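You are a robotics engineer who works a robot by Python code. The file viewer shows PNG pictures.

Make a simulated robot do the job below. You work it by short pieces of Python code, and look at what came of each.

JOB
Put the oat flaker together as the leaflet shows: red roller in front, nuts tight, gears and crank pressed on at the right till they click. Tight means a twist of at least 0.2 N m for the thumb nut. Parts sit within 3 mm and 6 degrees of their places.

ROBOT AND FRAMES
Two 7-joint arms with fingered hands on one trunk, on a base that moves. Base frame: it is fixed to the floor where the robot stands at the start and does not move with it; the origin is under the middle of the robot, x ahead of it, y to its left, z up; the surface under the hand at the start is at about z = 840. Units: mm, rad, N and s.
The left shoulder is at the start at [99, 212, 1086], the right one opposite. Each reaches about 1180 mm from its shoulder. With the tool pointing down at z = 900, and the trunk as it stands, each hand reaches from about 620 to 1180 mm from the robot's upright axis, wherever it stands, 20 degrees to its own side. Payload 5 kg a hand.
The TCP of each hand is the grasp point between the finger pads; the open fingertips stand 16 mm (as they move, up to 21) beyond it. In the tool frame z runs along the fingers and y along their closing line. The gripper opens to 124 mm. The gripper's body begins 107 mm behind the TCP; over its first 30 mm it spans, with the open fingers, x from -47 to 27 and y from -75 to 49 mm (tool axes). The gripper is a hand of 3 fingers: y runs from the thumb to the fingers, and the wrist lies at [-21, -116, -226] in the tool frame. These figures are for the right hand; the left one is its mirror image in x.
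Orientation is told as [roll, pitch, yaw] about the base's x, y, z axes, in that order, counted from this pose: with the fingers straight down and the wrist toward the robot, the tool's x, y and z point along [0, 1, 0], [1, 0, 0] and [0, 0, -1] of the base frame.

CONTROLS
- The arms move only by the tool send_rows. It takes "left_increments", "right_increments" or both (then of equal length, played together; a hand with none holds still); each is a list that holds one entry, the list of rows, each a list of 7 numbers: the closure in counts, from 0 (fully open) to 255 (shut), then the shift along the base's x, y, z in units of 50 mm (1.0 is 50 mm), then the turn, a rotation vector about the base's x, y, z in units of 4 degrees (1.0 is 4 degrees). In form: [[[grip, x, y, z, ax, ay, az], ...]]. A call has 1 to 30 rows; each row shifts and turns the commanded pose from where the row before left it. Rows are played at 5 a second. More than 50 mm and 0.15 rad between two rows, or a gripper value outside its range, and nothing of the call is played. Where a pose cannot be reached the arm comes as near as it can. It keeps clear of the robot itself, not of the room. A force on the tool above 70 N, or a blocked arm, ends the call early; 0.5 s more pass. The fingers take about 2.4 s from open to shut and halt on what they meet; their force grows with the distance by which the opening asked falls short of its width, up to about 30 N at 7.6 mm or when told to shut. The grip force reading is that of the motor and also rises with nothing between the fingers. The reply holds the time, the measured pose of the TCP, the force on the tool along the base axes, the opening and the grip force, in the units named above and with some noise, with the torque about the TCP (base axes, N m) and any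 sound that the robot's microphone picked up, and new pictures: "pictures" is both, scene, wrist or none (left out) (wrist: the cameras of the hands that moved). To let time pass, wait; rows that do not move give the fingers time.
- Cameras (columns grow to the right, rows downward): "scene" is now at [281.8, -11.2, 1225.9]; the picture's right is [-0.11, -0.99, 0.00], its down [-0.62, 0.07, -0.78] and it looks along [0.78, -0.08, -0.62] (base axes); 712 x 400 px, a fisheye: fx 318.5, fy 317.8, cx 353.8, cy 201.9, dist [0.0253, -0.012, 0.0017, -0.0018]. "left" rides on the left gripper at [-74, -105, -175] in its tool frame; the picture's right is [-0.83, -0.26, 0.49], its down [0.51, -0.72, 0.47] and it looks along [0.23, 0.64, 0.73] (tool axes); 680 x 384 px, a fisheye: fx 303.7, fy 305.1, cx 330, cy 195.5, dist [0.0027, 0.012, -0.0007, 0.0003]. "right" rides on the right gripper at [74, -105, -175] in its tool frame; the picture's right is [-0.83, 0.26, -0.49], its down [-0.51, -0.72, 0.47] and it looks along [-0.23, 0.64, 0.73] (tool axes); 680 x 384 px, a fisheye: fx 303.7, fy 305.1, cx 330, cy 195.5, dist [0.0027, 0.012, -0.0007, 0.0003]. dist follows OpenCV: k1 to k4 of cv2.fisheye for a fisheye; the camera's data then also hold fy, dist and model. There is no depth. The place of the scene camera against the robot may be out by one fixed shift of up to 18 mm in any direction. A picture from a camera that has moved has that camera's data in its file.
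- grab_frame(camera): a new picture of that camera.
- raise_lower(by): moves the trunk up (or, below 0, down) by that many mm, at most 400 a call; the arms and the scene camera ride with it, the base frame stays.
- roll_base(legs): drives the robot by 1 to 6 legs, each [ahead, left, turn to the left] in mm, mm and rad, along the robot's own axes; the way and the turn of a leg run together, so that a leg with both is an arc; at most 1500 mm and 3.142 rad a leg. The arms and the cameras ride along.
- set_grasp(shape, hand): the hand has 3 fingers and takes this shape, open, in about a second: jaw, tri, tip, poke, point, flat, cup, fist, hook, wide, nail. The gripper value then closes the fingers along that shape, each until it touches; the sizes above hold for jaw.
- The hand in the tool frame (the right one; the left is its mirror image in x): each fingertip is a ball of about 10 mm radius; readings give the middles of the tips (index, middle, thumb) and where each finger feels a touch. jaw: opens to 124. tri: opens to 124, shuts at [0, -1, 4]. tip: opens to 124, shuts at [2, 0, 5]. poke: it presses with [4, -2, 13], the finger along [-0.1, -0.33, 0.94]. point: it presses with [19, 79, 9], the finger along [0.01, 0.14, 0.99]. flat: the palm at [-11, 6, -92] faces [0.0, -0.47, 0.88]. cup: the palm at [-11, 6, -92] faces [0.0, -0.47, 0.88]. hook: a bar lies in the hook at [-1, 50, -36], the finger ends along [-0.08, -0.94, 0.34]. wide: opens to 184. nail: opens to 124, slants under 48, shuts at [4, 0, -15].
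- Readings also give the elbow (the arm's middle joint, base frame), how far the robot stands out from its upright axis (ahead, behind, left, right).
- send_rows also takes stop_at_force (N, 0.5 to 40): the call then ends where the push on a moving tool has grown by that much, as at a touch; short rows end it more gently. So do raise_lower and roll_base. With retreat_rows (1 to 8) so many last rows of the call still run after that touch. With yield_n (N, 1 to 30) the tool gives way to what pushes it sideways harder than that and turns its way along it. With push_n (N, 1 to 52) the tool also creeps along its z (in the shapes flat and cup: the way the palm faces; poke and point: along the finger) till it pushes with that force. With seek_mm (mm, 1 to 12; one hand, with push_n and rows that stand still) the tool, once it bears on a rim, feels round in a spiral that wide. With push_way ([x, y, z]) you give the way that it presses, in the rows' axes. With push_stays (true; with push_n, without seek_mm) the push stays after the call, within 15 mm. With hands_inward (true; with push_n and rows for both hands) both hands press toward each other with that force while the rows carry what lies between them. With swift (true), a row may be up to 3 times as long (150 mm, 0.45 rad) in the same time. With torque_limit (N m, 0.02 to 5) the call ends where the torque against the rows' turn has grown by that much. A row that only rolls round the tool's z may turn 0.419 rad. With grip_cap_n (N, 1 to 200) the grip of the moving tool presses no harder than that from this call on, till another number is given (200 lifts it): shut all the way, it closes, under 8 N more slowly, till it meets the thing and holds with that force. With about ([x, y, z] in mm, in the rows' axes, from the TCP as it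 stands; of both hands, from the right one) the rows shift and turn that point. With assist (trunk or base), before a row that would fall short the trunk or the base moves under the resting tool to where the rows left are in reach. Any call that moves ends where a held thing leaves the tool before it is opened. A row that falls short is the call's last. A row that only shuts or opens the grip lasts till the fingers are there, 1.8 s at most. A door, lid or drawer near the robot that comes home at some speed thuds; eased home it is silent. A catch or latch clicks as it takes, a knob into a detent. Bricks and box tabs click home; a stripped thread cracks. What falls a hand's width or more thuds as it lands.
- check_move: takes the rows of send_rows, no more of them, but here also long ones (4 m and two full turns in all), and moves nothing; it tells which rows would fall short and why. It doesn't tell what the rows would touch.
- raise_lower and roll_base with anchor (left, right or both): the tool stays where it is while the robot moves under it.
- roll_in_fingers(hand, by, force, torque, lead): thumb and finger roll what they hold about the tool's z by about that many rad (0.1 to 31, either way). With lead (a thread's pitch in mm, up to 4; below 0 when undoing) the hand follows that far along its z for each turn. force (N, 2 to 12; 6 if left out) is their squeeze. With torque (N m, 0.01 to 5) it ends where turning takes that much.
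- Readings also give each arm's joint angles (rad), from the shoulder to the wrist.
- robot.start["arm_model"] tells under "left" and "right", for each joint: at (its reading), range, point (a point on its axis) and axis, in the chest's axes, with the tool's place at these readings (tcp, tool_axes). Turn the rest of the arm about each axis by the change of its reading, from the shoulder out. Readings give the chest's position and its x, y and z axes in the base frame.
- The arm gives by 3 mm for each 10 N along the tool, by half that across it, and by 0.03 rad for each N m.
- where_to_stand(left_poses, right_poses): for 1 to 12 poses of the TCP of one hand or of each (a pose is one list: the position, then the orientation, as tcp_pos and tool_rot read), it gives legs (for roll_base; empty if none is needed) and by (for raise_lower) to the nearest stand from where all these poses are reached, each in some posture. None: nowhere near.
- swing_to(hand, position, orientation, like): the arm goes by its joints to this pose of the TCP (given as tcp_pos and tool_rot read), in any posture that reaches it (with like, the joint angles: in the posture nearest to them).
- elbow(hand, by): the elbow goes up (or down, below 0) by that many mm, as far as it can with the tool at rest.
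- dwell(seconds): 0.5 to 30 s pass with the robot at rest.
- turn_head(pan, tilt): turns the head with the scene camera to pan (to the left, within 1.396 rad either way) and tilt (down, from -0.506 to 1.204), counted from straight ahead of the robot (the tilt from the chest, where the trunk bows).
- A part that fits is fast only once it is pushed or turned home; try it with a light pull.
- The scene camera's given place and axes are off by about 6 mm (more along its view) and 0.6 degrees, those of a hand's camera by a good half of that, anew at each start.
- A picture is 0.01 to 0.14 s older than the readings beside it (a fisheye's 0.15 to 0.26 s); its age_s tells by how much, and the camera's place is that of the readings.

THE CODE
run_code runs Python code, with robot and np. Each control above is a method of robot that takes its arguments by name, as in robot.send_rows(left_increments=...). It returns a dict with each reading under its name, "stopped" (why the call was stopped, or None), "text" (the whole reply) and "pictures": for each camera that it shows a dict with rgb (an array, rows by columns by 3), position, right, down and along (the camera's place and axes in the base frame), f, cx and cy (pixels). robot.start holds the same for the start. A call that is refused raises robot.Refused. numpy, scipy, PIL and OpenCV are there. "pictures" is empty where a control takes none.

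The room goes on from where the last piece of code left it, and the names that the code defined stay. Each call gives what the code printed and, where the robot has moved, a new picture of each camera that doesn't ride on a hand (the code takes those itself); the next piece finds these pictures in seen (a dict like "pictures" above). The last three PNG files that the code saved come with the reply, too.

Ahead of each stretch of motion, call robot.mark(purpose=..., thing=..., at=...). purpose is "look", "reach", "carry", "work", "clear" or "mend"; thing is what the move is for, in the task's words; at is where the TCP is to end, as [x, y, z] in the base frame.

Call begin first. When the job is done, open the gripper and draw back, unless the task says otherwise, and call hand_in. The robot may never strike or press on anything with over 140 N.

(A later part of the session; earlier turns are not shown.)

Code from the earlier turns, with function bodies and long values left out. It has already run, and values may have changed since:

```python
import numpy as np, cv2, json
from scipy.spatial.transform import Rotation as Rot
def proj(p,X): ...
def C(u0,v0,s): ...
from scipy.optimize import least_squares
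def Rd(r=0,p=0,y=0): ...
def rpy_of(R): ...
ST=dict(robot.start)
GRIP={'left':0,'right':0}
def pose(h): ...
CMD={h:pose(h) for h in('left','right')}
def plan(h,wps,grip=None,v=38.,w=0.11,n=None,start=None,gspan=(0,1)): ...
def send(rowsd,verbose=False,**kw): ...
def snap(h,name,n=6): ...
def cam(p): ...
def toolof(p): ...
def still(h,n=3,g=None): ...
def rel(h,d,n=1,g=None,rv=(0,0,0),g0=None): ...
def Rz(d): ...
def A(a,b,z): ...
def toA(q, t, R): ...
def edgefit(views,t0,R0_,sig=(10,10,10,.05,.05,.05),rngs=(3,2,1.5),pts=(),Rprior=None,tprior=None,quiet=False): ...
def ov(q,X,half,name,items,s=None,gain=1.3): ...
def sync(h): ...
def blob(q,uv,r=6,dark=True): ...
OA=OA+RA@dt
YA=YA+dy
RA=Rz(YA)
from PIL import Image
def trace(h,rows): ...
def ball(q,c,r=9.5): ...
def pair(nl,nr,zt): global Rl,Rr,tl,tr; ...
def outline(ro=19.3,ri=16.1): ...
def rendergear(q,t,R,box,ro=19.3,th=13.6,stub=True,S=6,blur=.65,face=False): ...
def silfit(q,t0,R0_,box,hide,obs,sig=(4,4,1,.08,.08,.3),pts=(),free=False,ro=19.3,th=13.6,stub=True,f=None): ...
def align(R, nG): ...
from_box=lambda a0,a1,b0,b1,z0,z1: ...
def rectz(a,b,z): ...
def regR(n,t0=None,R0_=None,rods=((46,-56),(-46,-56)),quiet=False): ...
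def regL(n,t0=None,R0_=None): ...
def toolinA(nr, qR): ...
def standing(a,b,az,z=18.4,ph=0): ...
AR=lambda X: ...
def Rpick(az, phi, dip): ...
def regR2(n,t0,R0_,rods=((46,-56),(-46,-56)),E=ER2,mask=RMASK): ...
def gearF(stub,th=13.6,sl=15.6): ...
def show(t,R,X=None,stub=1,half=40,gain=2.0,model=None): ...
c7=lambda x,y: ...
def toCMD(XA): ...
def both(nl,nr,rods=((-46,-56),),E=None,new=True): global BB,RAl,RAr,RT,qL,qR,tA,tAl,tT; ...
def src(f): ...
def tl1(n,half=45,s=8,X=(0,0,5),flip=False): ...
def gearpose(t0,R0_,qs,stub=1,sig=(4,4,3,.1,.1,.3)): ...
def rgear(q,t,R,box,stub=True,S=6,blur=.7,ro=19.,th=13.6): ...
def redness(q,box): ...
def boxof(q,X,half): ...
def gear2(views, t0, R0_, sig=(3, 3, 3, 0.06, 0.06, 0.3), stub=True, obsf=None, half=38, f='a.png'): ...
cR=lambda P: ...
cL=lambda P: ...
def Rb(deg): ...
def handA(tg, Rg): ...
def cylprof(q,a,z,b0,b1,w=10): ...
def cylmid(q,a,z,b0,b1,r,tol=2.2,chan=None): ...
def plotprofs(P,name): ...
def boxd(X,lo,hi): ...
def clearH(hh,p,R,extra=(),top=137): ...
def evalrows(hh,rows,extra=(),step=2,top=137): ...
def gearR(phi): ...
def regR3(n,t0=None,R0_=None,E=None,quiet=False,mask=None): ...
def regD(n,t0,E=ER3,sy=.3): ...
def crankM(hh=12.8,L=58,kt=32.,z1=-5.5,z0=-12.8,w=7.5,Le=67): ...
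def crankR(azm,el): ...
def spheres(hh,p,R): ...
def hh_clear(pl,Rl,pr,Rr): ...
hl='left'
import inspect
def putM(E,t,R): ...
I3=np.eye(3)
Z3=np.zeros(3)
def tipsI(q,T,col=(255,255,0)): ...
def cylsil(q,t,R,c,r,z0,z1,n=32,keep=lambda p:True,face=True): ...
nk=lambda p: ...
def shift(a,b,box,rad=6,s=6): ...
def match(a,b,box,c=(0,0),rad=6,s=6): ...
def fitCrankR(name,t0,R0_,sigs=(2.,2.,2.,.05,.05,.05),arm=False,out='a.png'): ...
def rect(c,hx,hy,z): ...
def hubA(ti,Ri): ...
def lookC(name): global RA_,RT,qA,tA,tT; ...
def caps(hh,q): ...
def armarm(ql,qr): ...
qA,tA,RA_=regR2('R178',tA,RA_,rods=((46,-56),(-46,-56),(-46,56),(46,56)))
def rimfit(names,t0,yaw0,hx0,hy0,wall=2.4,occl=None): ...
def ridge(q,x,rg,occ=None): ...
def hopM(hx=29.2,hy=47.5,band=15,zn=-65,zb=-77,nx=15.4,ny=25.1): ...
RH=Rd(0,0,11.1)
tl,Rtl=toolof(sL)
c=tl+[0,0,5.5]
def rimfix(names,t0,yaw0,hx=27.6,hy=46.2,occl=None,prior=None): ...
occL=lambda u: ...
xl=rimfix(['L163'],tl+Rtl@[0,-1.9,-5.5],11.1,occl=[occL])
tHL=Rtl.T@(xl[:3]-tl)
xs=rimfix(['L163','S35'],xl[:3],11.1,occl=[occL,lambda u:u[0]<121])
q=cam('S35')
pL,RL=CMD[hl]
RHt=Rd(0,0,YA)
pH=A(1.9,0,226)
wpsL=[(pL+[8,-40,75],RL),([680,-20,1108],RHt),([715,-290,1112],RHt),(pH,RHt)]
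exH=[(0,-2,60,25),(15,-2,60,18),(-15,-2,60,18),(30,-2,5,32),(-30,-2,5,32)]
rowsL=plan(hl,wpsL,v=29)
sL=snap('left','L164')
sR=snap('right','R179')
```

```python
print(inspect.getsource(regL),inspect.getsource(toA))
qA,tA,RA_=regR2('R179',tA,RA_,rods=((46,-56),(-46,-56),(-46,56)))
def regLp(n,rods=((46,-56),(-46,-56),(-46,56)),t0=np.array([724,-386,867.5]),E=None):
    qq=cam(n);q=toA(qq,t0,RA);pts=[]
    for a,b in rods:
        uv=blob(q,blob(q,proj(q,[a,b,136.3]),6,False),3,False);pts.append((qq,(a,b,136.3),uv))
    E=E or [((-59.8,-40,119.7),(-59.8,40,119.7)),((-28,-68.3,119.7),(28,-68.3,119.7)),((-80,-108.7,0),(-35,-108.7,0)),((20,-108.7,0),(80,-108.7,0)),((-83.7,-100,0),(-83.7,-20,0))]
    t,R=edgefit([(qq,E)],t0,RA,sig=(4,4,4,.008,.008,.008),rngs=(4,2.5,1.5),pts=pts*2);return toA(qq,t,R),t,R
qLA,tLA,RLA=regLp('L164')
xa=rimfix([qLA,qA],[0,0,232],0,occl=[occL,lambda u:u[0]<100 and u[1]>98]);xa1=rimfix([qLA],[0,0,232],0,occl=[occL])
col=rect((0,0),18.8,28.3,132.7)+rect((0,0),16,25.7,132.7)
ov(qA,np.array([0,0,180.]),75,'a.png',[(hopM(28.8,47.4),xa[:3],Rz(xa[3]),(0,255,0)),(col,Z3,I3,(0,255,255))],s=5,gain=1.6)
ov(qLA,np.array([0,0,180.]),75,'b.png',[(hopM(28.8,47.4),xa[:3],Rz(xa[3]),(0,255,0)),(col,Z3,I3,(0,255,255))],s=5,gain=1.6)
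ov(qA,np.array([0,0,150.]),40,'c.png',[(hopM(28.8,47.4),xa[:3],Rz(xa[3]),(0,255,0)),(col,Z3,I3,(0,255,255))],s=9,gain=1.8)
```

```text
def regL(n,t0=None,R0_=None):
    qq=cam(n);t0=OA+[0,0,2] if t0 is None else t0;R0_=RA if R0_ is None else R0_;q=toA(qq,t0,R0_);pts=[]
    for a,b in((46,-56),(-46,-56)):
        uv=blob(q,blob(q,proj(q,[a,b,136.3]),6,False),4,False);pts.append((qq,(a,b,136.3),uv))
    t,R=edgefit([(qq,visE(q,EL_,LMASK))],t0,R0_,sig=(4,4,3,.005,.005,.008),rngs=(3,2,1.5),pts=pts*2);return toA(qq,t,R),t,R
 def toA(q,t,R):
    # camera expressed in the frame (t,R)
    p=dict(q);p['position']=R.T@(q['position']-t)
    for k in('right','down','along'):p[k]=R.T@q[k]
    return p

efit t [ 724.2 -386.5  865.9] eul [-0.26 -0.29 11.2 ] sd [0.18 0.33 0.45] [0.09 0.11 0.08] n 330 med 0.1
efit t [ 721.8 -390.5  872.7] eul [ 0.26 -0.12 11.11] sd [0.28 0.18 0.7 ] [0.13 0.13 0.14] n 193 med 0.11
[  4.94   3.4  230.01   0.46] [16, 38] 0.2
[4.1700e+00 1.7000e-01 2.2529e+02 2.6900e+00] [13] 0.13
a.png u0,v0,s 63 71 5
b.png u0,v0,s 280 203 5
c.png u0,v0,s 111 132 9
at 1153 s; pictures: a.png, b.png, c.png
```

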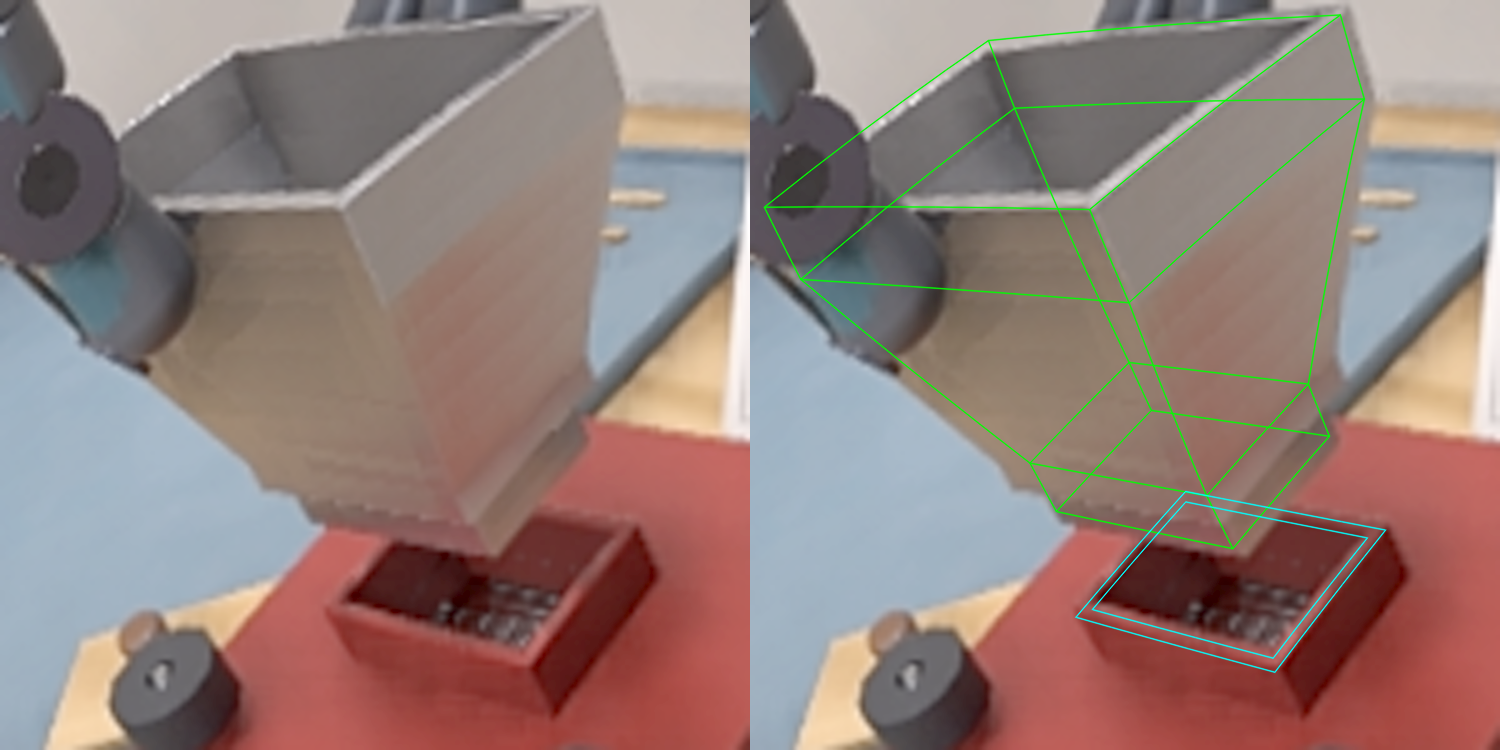

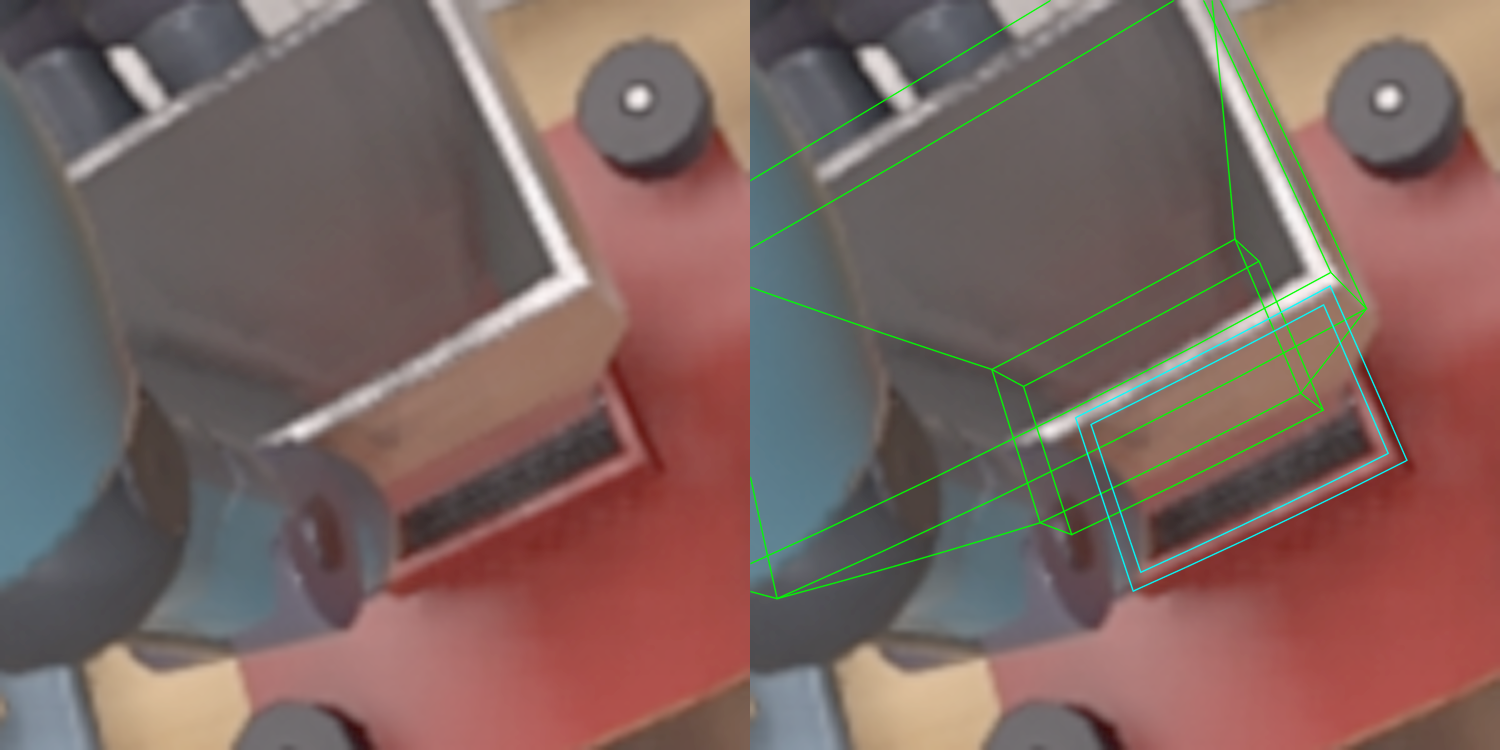

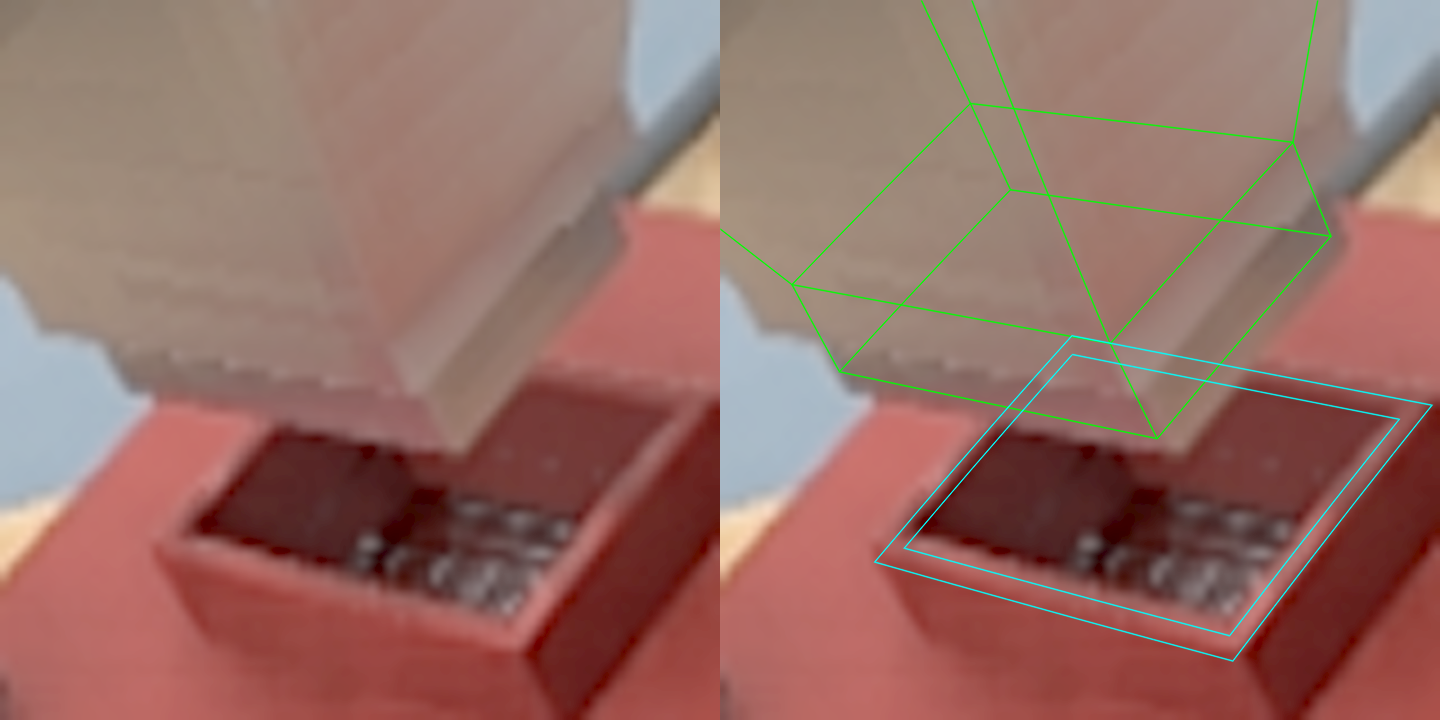

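```python
qSA=toA(cam('S36'),OA,RA)
ms=ov(qSA,np.array([0,0,165.]),42,'a.png',[(hopM(28.8,47.4),xa[:3],Rz(xa[3]),(0,255,0)),(col,Z3,I3,(0,255,255))],s=9,gain=1.6)
ml=ov(qLA,np.array([0,-20,200.]),72,'b.png',[(col,Z3,I3,(0,255,255)),(rect((0,0),59.8,68.3,119.7),Z3,I3,(0,255,255))],s=5,gain=1.6)
mr=ov(qA,np.array([0,0,110.]),90,'c.png',[(col,Z3,I3,(0,255,255)),(rect((0,0),59.8,68.3,119.7)+rect((0,0),18.8,28.3,119.7),Z3,I3,(0,255,255))],s=4,gain=1.6)
```

```text
a.png u0,v0,s 497 70 9
b.png u0,v0,s 295 187 5
c.png u0,v0,s 76 112 4
at 1153 s; pictures: a.png, b.png, c.png
```

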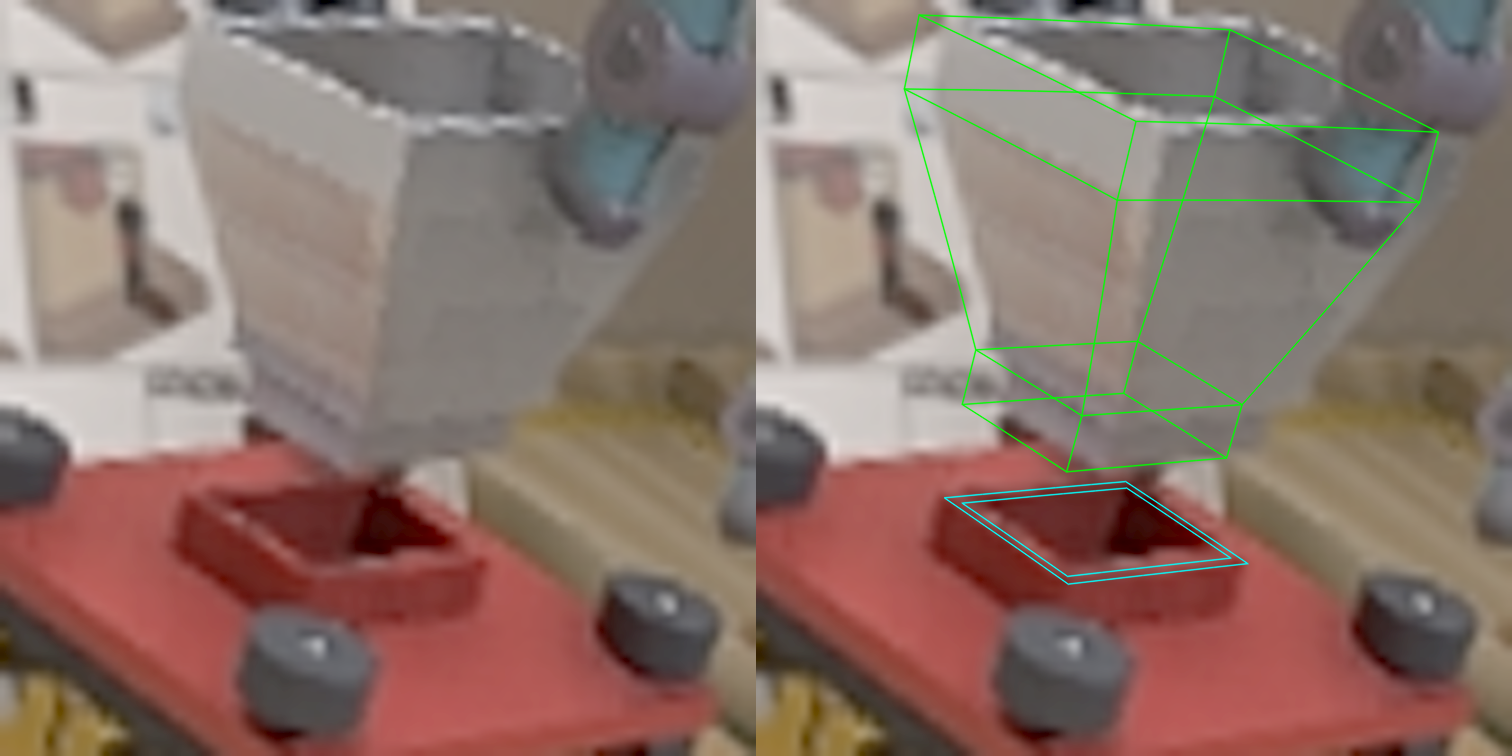

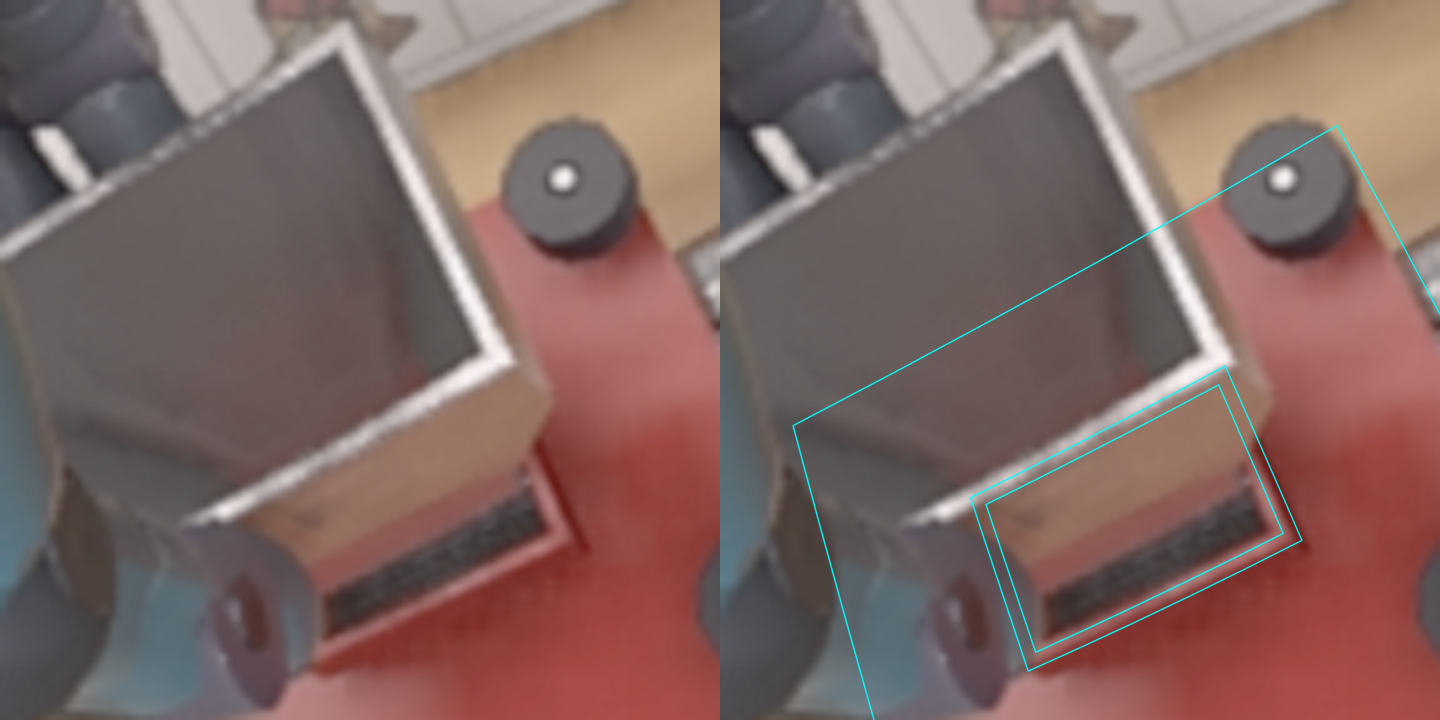

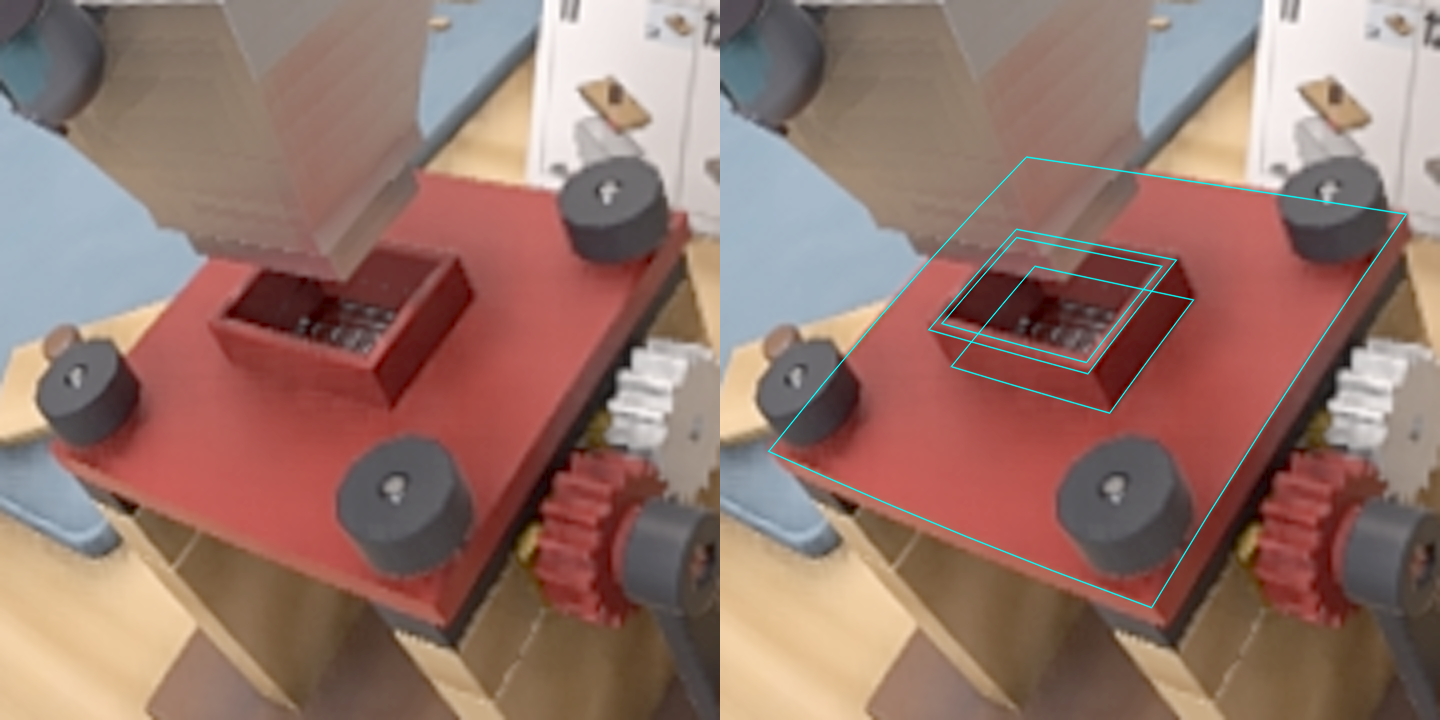

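```python
r5,r9,r4=C(63,71,5),C(111,132,9),C(76,112,4)
F_,B_,L_,R__=-1,1,1,-1
obs=[]  # cam, kind, sa, sb, uv
for k,sa,sb,uv in[('col',F_,L_,r4(209,323)),('col',F_,R__,r4(371,370)),('col',B_,R__,r4(455,254)),('col',F_,L_,r9(152,545)),('col',F_,R__,r9(520,652)),
  ('rim',F_,R__,r5(343,209)),('rim',B_,R__,r5(597,7)),('rim',B_,L_,r5(238,50)),('band',F_,R__,r5(388,305)),('band',B_,R__,r5(625,97)),
  ('neck',F_,R__,r9(460,455)),('neck',F_,L_,r9(128,390)),('neck',B_,R__,r9(628,240)),('fl',F_,R__,r9(418,400)),('fl',F_,L_,r9(40,330)),('fl',B_,R__,r9(642,150))]:obs.append((0,k,sa,sb,uv))
for k,sa,sb,uv in[('col',B_,L_,ms(184,496)),('col',F_,L_,ms(308,578)),('col',F_,R__,ms(484,562)),('rim',F_,L_,ms(407,127)),('rim',B_,L_,ms(197,25)),('rim',B_,R__,ms(497,18)),('band',F_,L_,ms(387,203)),('band',B_,L_,ms(180,95)),('neck',F_,L_,ms(352,470)),('neck',F_,R__,ms(505,450)),('neck',B_,L_,ms(245,405))]:obs.append((1,k,sa,sb,uv))
for k,sa,sb,uv in[('rim',B_,R__,ml(343,22)),('rim',F_,R__,ml(517,363)),('band',F_,R__,ml(551,400)),('col',F_,R__,ml(572,542)),('col',F_,L_,ml(305,668))]:obs.append((2,k,sa,sb,uv))
cams=[qA,qSA,qLA]
x0=np.r_[2,0,231,0,0,0, 28.8,47.4,16,19,29,-71,15.3,25,-79, 0,0,0,0,0,0, 0.5,0.5,133.2,18.8,28.3]
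sg=np.r_[10,10,10,.1,.1,.1, .3,.5,2,2,2,4,1,1,4, .3,.3,2,2,2,2, 1.5,1.5,1,.4,.4]
def P_(x,k,sa,sb):
    if k=='col':return np.array([x[21]+sa*x[24],x[22]+sb*x[25],x[23]])
    m={'rim':(x[6],x[7],0),'band':(x[6],x[7],-x[8]),'fl':(x[9],x[10],x[11]),'neck':(x[12],x[13],x[14])}[k]
    return x[:3]+Rot.from_rotvec(x[3:6]).as_matrix()@np.array([sa*m[0],sb*m[1],m[2]])
f=lambda x:np.r_[np.concatenate([(proj(cams[c],P_(x,k,sa,sb))+x[15+2*c:17+2*c]-uv)/.5 for c,k,sa,sb,uv in obs]),(x-x0)/sg]
s=least_squares(f,x0,loss='soft_l1');x=s.x;sd=np.sqrt(np.diag(np.linalg.inv(s.jac.T@s.jac)))
print('rim',x[:3].round(1),'rot',np.degrees(x[3:6]).round(1),np.degrees(sd[3:6]).round(1),'dims',x[6:15].round(1),'off',x[15:21].round(1),'collar',x[21:].round(1))
nk_=x[:3]+Rot.from_rotvec(x[3:6]).as_matrix()@[0,0,x[14]];print('neck - collar',(nk_-x[21:24]).round(1))
print(np.abs(s.fun[:2*len(obs)]).reshape(-1,2).max(1).round(1));xH=x.copy()
```

```text
rim [  3.4   1.4 229.9] rot [-1.1  0.2  1.2] [0.3 0.3 0.3] dims [ 28.9  47.1  15.3  19.   29.3 -66.6  15.6  25.4 -76.7] off [ 0.  -0.1  1.5 -0.5 -0.9  2.5] collar [  2.    1.2 132.2  18.7  28.6]
neck - collar [ 1.2 -1.3 21. ]
[0.9 1.2 1.9 1.6 1.1 0.5 2.3 0.4 1.9 2.8 1.5 0.2 0.5 0.6 1.1 1.2 1.4 1.2
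 2.5 0.8 1.5 1.3 1.3 0.8 2.  0.6 2.  2.  0.6 1.5 1.5 4.2]
at 1153 s; pictures: none, as the robot has not moved
```

```python
CMD[hl]=sync(hl);pL,RL=CMD[hl]
Rn=Rot.from_rotvec(RA@np.radians([1.1,-0.2,-1.0])).as_matrix()@RL
p1=pL+RA@np.array([-1.4,0,-14]);p2=p1+[0,0,-20]
robot.mark(purpose='carry',thing='hopper',at=(p1+[0,0,-17]).round().tolist())
rows=plan(hl,[(p1,Rn)],n=3)+rel(hl,[0,0,-20],7)
r=send({hl:rows},stop_at_force=3)
print(pose(hl)[0]-pL,ST['left_fingertips'],ST.get('left_touch'))
def lookH(nr,ns,dz):
    global qA,tA,RA_,qSA
    snap('right',nr);snap('scene',ns)
    qA,tA,RA_=regR2(nr,tA,RA_,rods=((46,-56),(-46,-56),(-46,56)));qSA=toA(cam(ns),OA,RA);qSA['cx']+=xH[17];qSA['cy']+=xH[18]
    M=hopM(28.9,47.1,15.3,-61,-66.6,19,29.3)+rect((0,0),15.6,25.4,-76.7);c=np.array([2.,1.2,132.2+66.6+dz]);cc=rect((2,1.2),18.7,28.6,132.2)
    ov(qA,np.array([0,0,160.]),60,'a.png',[(M,c,I3,(0,255,0)),(cc,Z3,I3,(0,255,255))],s=6,gain=1.7)
    ov(qSA,np.array([0,0,160.]),40,'b.png',[(M,c,I3,(0,255,0)),(cc,Z3,I3,(0,255,255))],s=9,gain=1.7)
lookH('R180','S37',0)
```

```text
>> ["left joints allow a turn about the tool's z of: [2.443, -0.349]", "stopped in row 7 (left hand): the force on the tool changed by as much as was asked; the commanded pose now lies on the row's line, as far along as the tool got"]
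STOPPED stopped in row 7 (left hand): the force on the tool changed by as much as was asked; the commanded pose now lies on the row's line, as far along as the tool got
left: t=1154.7 pos=[724.9, -387.0, 1073.3] rpy=[0.8, -0.2, 10.2] F=[0.1, -0.4, 0.5] T=[0.01, 0.03, 0.0] open=46.4 gf=7.6
[ -1.84248445   0.26348143 -19.55240501] [[-7.6, 32.2, 4.3], [16.1, 32.9, 6.2], [0.9, -38.1, 3.2]] [[-7.3, 26.2, 4.7], [15.6, 26.2, 5.0], [0.7, -32.7, 4.4]]
efit t [ 724.5 -385.   862.3] eul [ 1.29 -1.06 11.19] sd [0.19 0.36 0.6 ] [0.11 0.13 0.1 ] n 352 med 0.19
a.png u0,v0,s 89 108 6
b.png u0,v0,s 499 76 9
at 1155 s; pictures: scene, a.png, b.png
```

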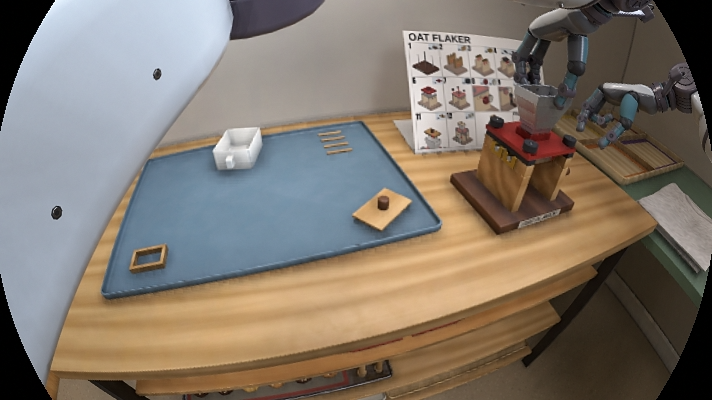

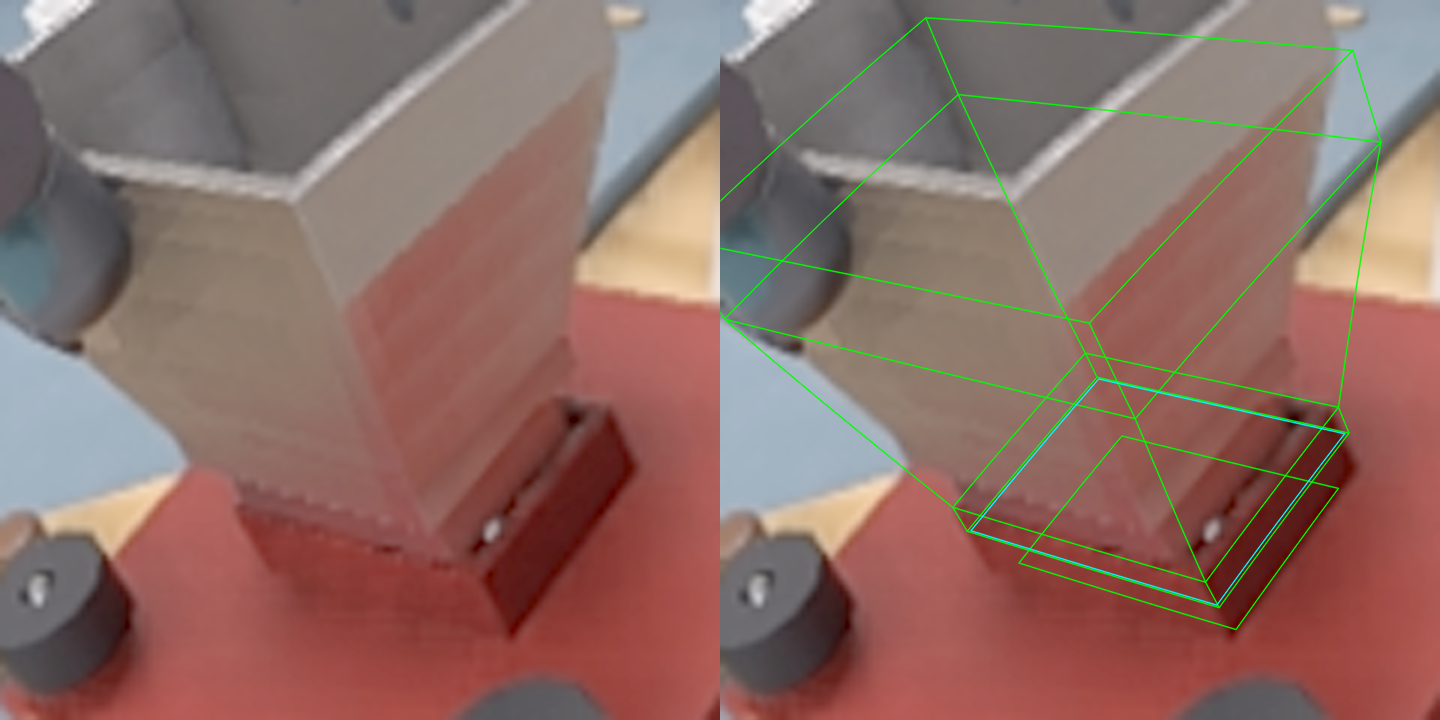

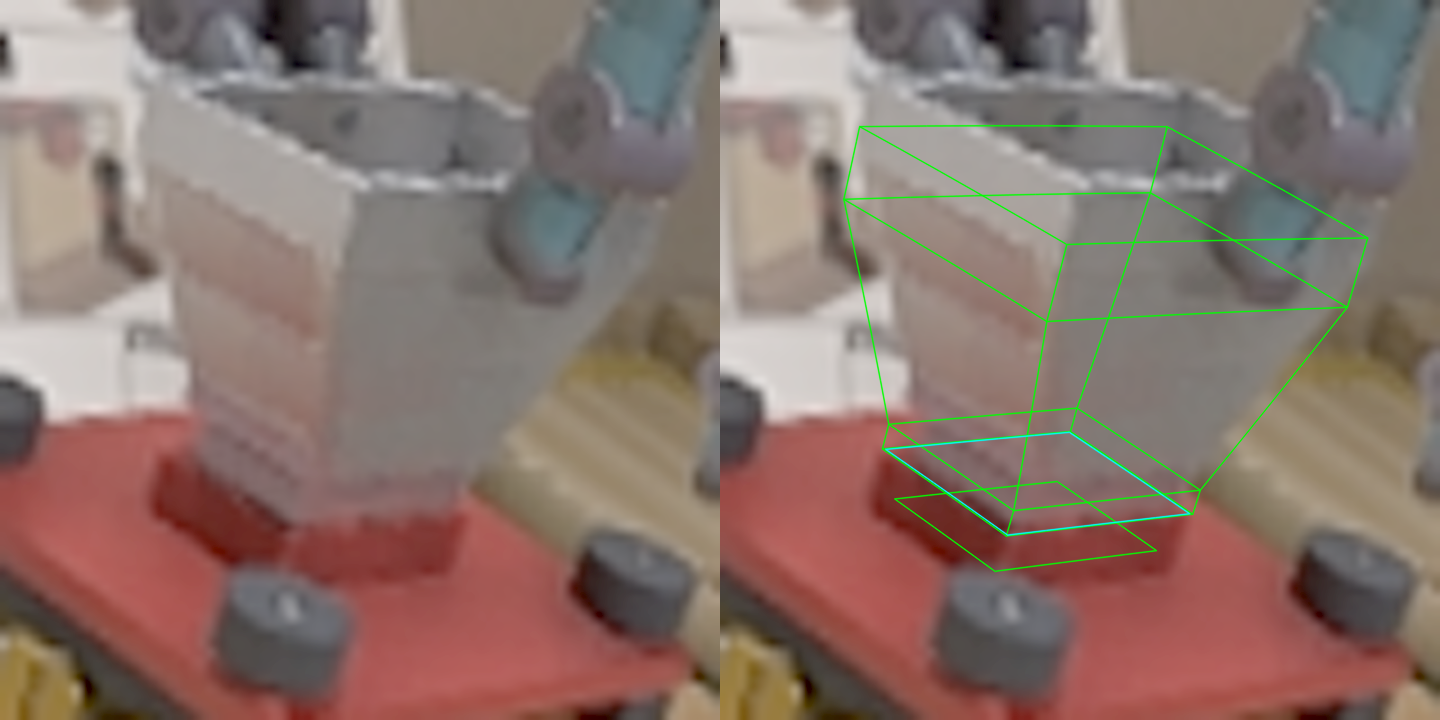

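```python
r6,s9=C(89,108,6),C(499,76,9)
qA=toA(cam('R180'),np.array([724.2,-386.5,865.9]),Rot.from_euler('xyz',[-.26,-.29,11.2],degrees=True).as_matrix());tA,RA_=np.array([724.2,-386.5,865.9]),RA.copy()
obs=[(0,'col',F_,L_,r6(235,510)),(0,'col',F_,R__,r6(485,578)),(0,'col',B_,R__,r6(610,410)),(0,'neck',F_,R__,r6(462,566)),(0,'neck',F_,L_,r6(243,503)),(0,'neck',B_,R__,r6(572,414)),(0,'fl',F_,R__,r6(432,535)),(0,'fl',F_,L_,r6(190,465)),(0,'fl',B_,R__,r6(577,365)),(0,'rim',F_,R__,r6(297,203)),(0,'band',F_,R__,r6(345,310)),
(1,'col',B_,L_,s9(157,452)),(1,'col',F_,L_,s9(287,535)),(1,'col',F_,R__,s9(467,513)),(1,'neck',F_,L_,s9(297,522)),(1,'neck',F_,R__,s9(460,505)),(1,'neck',B_,L_,s9(200,465)),(1,'rim',F_,L_,s9(357,185)),(1,'rim',B_,L_,s9(150,80)),(1,'rim',B_,R__,s9(468,85)),(1,'band',F_,L_,s9(338,262))]
cams=[qA,qSA,qLA];x0=xH.copy();x0[:6]=[0,2,210,0,0,0];x0[15:21]=0
sg=np.r_[10,10,10,.05,.05,.05, [.1]*9, 2,2,2,2,2,2, .1,.1,.1,.1,.1]
s=least_squares(f,x0,loss='soft_l1');x=s.x
print('rim',x[:3].round(1),'rot',np.degrees(x[3:6]).round(1),'off',x[15:21].round(1))
nk_=x[:3]+Rot.from_rotvec(x[3:6]).as_matrix()@[0,0,x[14]];print('neck - collar',(nk_-x[21:24]).round(1))
print(np.abs(s.fun[:2*len(obs)]).reshape(-1,2).max(1).round(1))
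sL=snap('left','L165');Image.fromarray(sL['rgb'][150:384,250:520]).resize((1080,936),Image.BICUBIC).save('a.png')
```

```text
rim [  0.8   1.  210.3] rot [ 0.6  1.1 -0.4] off [-0.2  0.2 -0.3  0.2 -0.   0. ]
neck - collar [-2.7  0.6  1.4]
[0.9 2.2 0.5 1.6 0.5 4.1 1.9 0.6 1.3 0.3 0.8 1.3 0.4 0.5 0.7 1.  2.  1.5
 1.1 1.2 1.4]
at 1155 s; pictures: a.png
```

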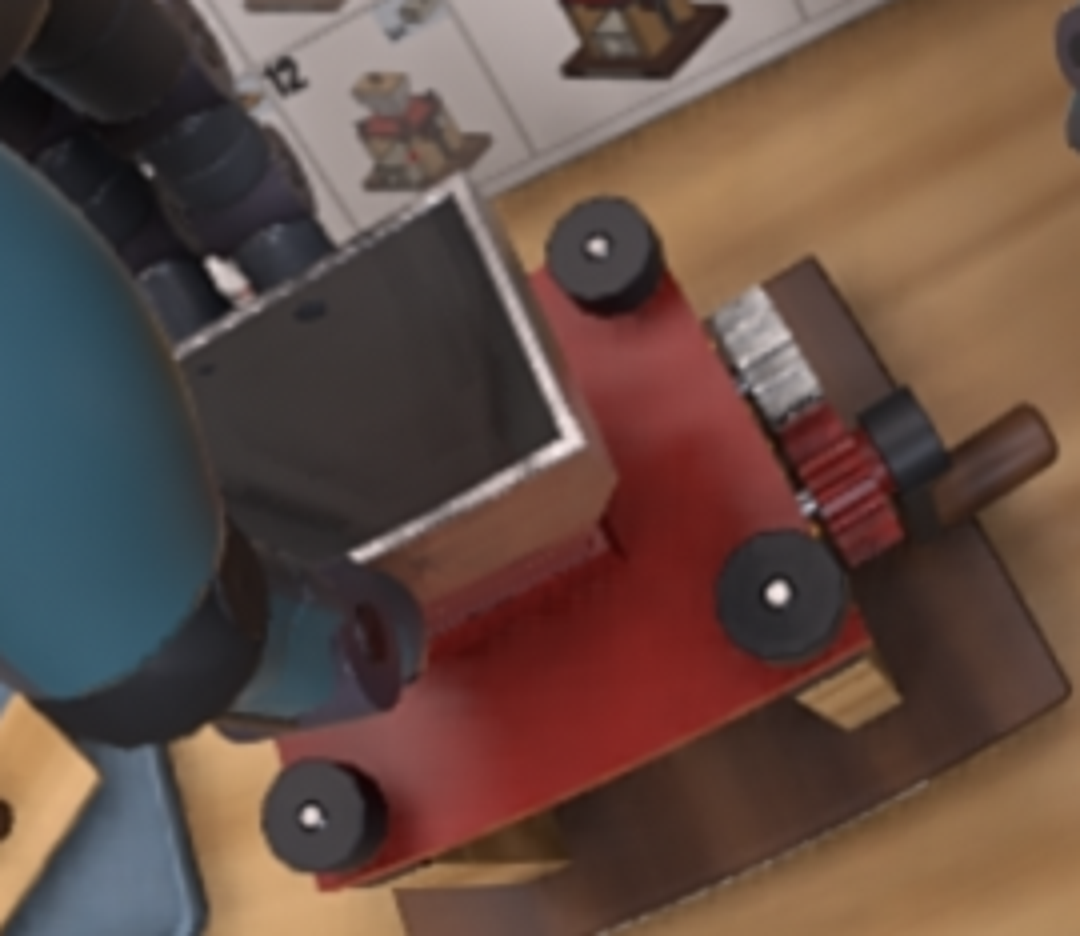

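```python
CMD[hl]=sync(hl);pL,RL=CMD[hl]
r=send({hl:rel(hl,RA@np.array([2.8,-0.7,0.3]),2)})
r=send({hl:still(hl,6)},push_n=4,push_way=[0,0,-1],seek_mm=3)
print(RA.T@(pose(hl)[0]-pL),ST['left_fingertips'],ST.get('left_touch'))
def lookH(nr,ns,dz):
    snap('right',nr);snap('scene',ns)
    qA=toA(cam(nr),np.array([724.2,-386.5,865.9]),Rot.from_euler('xyz',[-.26,-.29,11.2],degrees=True).as_matrix());qSA=toA(cam(ns),OA,RA)
    M=hopM(28.9,47.1,15.3,-61,-66.6,19,29.3)+rect((0,0),15.6,25.4,-76.7);c=np.array([2.,1.2,132.2+66.6+dz]);cc=rect((2,1.2),18.7,28.6,132.2)
    ov(qA,np.array([0,0,160.]),60,'a.png',[(M,c,I3,(0,255,0)),(cc,Z3,I3,(0,255,255))],s=6,gain=1.7)
    ov(qSA,np.array([0,0,160.]),40,'b.png',[(M,c,I3,(0,255,0)),(cc,Z3,I3,(0,255,255))],s=9,gain=1.7)
lookH('R181','S38',0)
```

```text
>> ["left joints allow a turn about the tool's z of: [2.269, -0.349]"]
left: t=1155.2 pos=[726.9, -387.4, 1072.1] rpy=[0.8, -0.2, 10.2] F=[0.3, 0.3, -1.2] T=[0.03, -0.01, 0.0] open=46.2 gf=8.0
  >> ["left joints allow a turn about the tool's z of: [2.269, -0.349]", 'the left tool went since the first touch: [0.3, -1.2, -1.4]']
left: t=1173.5 pos=[729.2, -388.0, 1058.9] rpy=[0.7, -0.1, 10.3] F=[-1.5, 1.1, 1.0] T=[-0.02, -0.01, 0.04] open=50.4 gf=7.9
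[  4.00723362  -2.07049619 -14.21542292] [[-7.9, 32.3, 4.2], [14.7, 32.0, 5.3], [1.0, -39.7, 2.7]] [[-7.8, 26.4, 3.7], [14.9, 25.4, 3.8], [1.6, -31.5, 2.7]]
a.png u0,v0,s 87 103 6
b.png u0,v0,s 498 76 9
at 1173 s; pictures: scene, a.png, b.png
```

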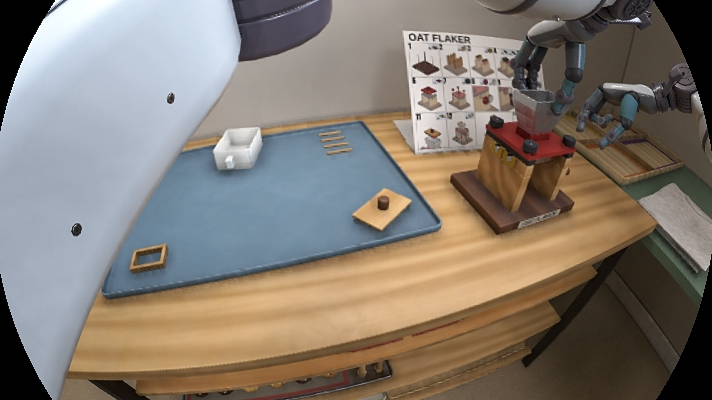

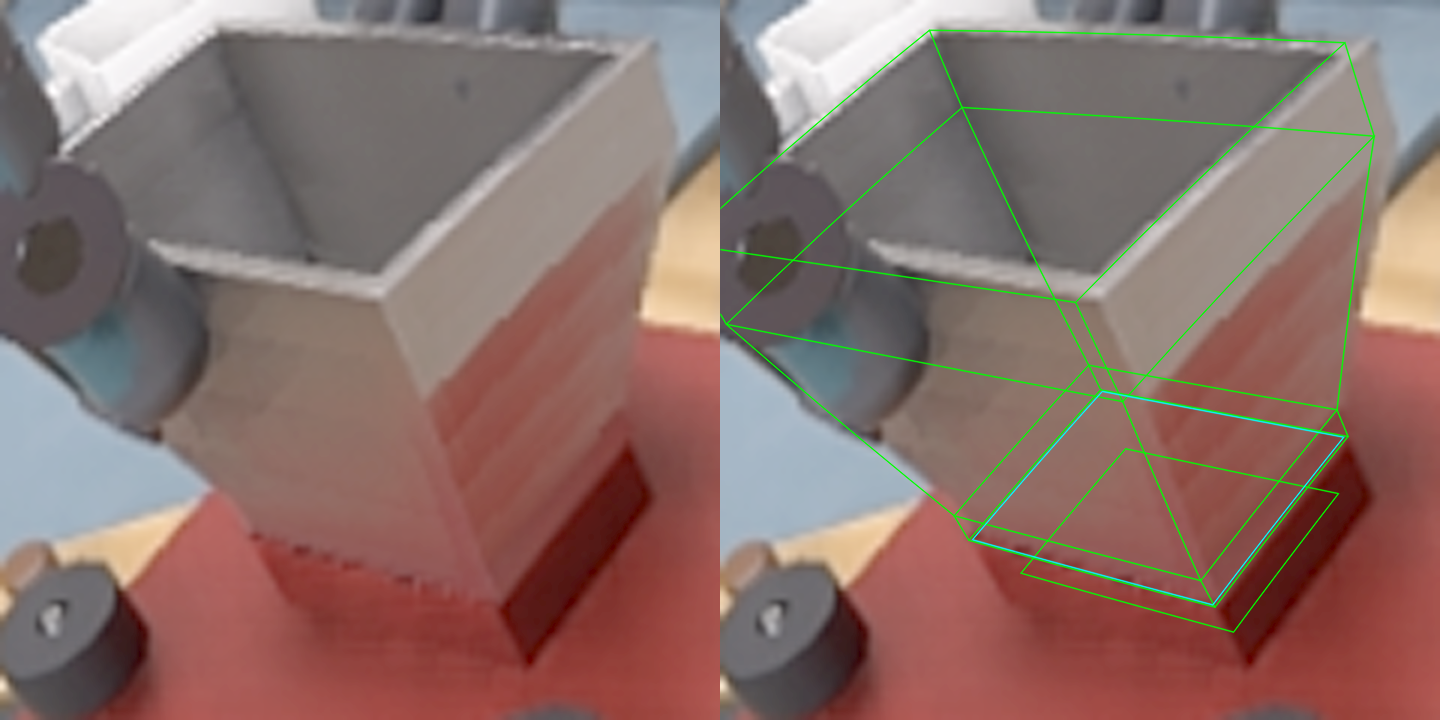

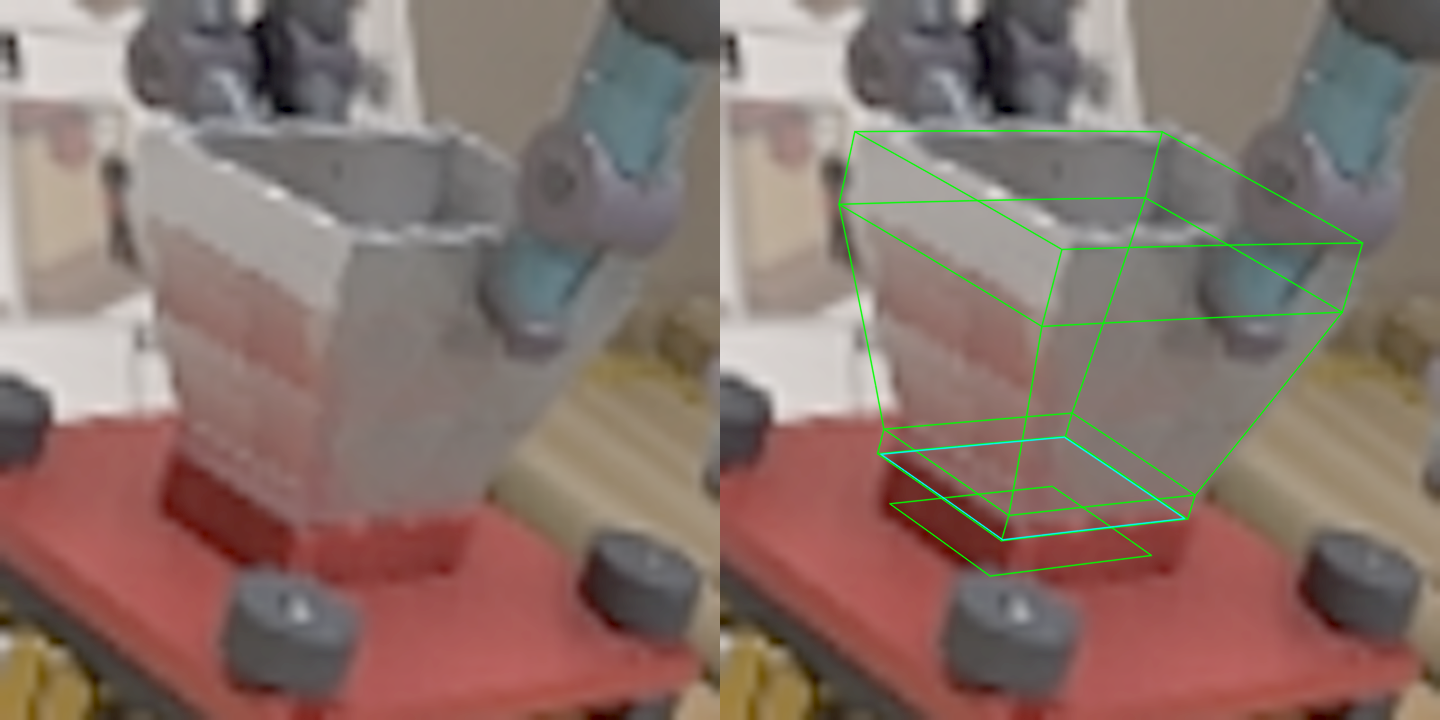

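```python
CMD[hl]=sync(hl);pL,RL=CMD[hl]
RLd=Rd(0,0,10);pA=np.array([705,-104.6,925.])
g0=GRIP[hl];GRIP[hl]=95
wpsL=[(pL+[0,0,32],RL),(pL+[-8,60,58],RL),([708,-175,1075],RLd),(pA,RLd)]
rows2=plan(hl,wpsL,v=27);GRIP[hl]=g0
rowsL=rel(hl,[0,0,0],1,g=95)+rows2
T0=[np.array(x,float) for x in[(-8,50,5),(15,50,5),(0,-52,4)]]
for i,(p,R) in enumerate(trace(hl,rowsL)):
    X=np.array([p+R@t for t in T0]);XA=(X-OA)@RA;print(i,p.round(),(boxd(XA,(-28,-47,135),(32,49,200))-11).round(),clearH(hl,p,R)[0],end=' | ')
print(robot.check_move(left_increments=[rowsL[:30]])['text'])
```

```text
0 [ 729. -388. 1059.] [11. 11.  9.] 42 | 1 [ 729. -388. 1068.] [11. 11.  9.] 50 | 2 [ 729. -388. 1087.] [16. 17. 15.] 69 | 3 [ 728. -379. 1103.] [28. 29. 27.] 85 | 4 [ 724. -350. 1114.] [39. 39. 37.] 97 | 5 [ 720. -321. 1117.] [43. 51. 42.] 100 | 6 [ 718. -294. 1115.] [52. 68. 54.] 99 | 7 [ 715. -265. 1110.] [70. 89. 73.] 103 | 8 [ 713. -237. 1102.] [ 92. 113.  96.] 112 | 9 [ 710. -211. 1093.] [115. 137. 119.] 125 | 10 [ 709. -188. 1083.] [136. 158. 140.] 137 | 11 [ 708. -171. 1072.] [152. 175. 157.] 147 | 12 [ 707. -156. 1057.] [167. 190. 172.] 156 | 13 [ 706. -141. 1037.] [181. 204. 186.] 165 | 14 [ 706. -129. 1013.] [194. 217. 198.] 174 | 15 [ 705. -118.  986.] [206. 228. 210.] 175 | 16 [ 705. -110.  956.] [218. 240. 222.] 158 | 17 [ 705. -106.  934.] [228. 250. 231.] 147 | 18 [ 705. -105.  925.] [232. 253. 235.] 143 | every row is in reach
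left fingertips at the last pose, as now bent (base frame): [[738.0, -108.0, 920.0], [734.0, -85.0, 919.0], [666.0, -111.0, 921.0]]
at 1173 s; pictures: scene
```

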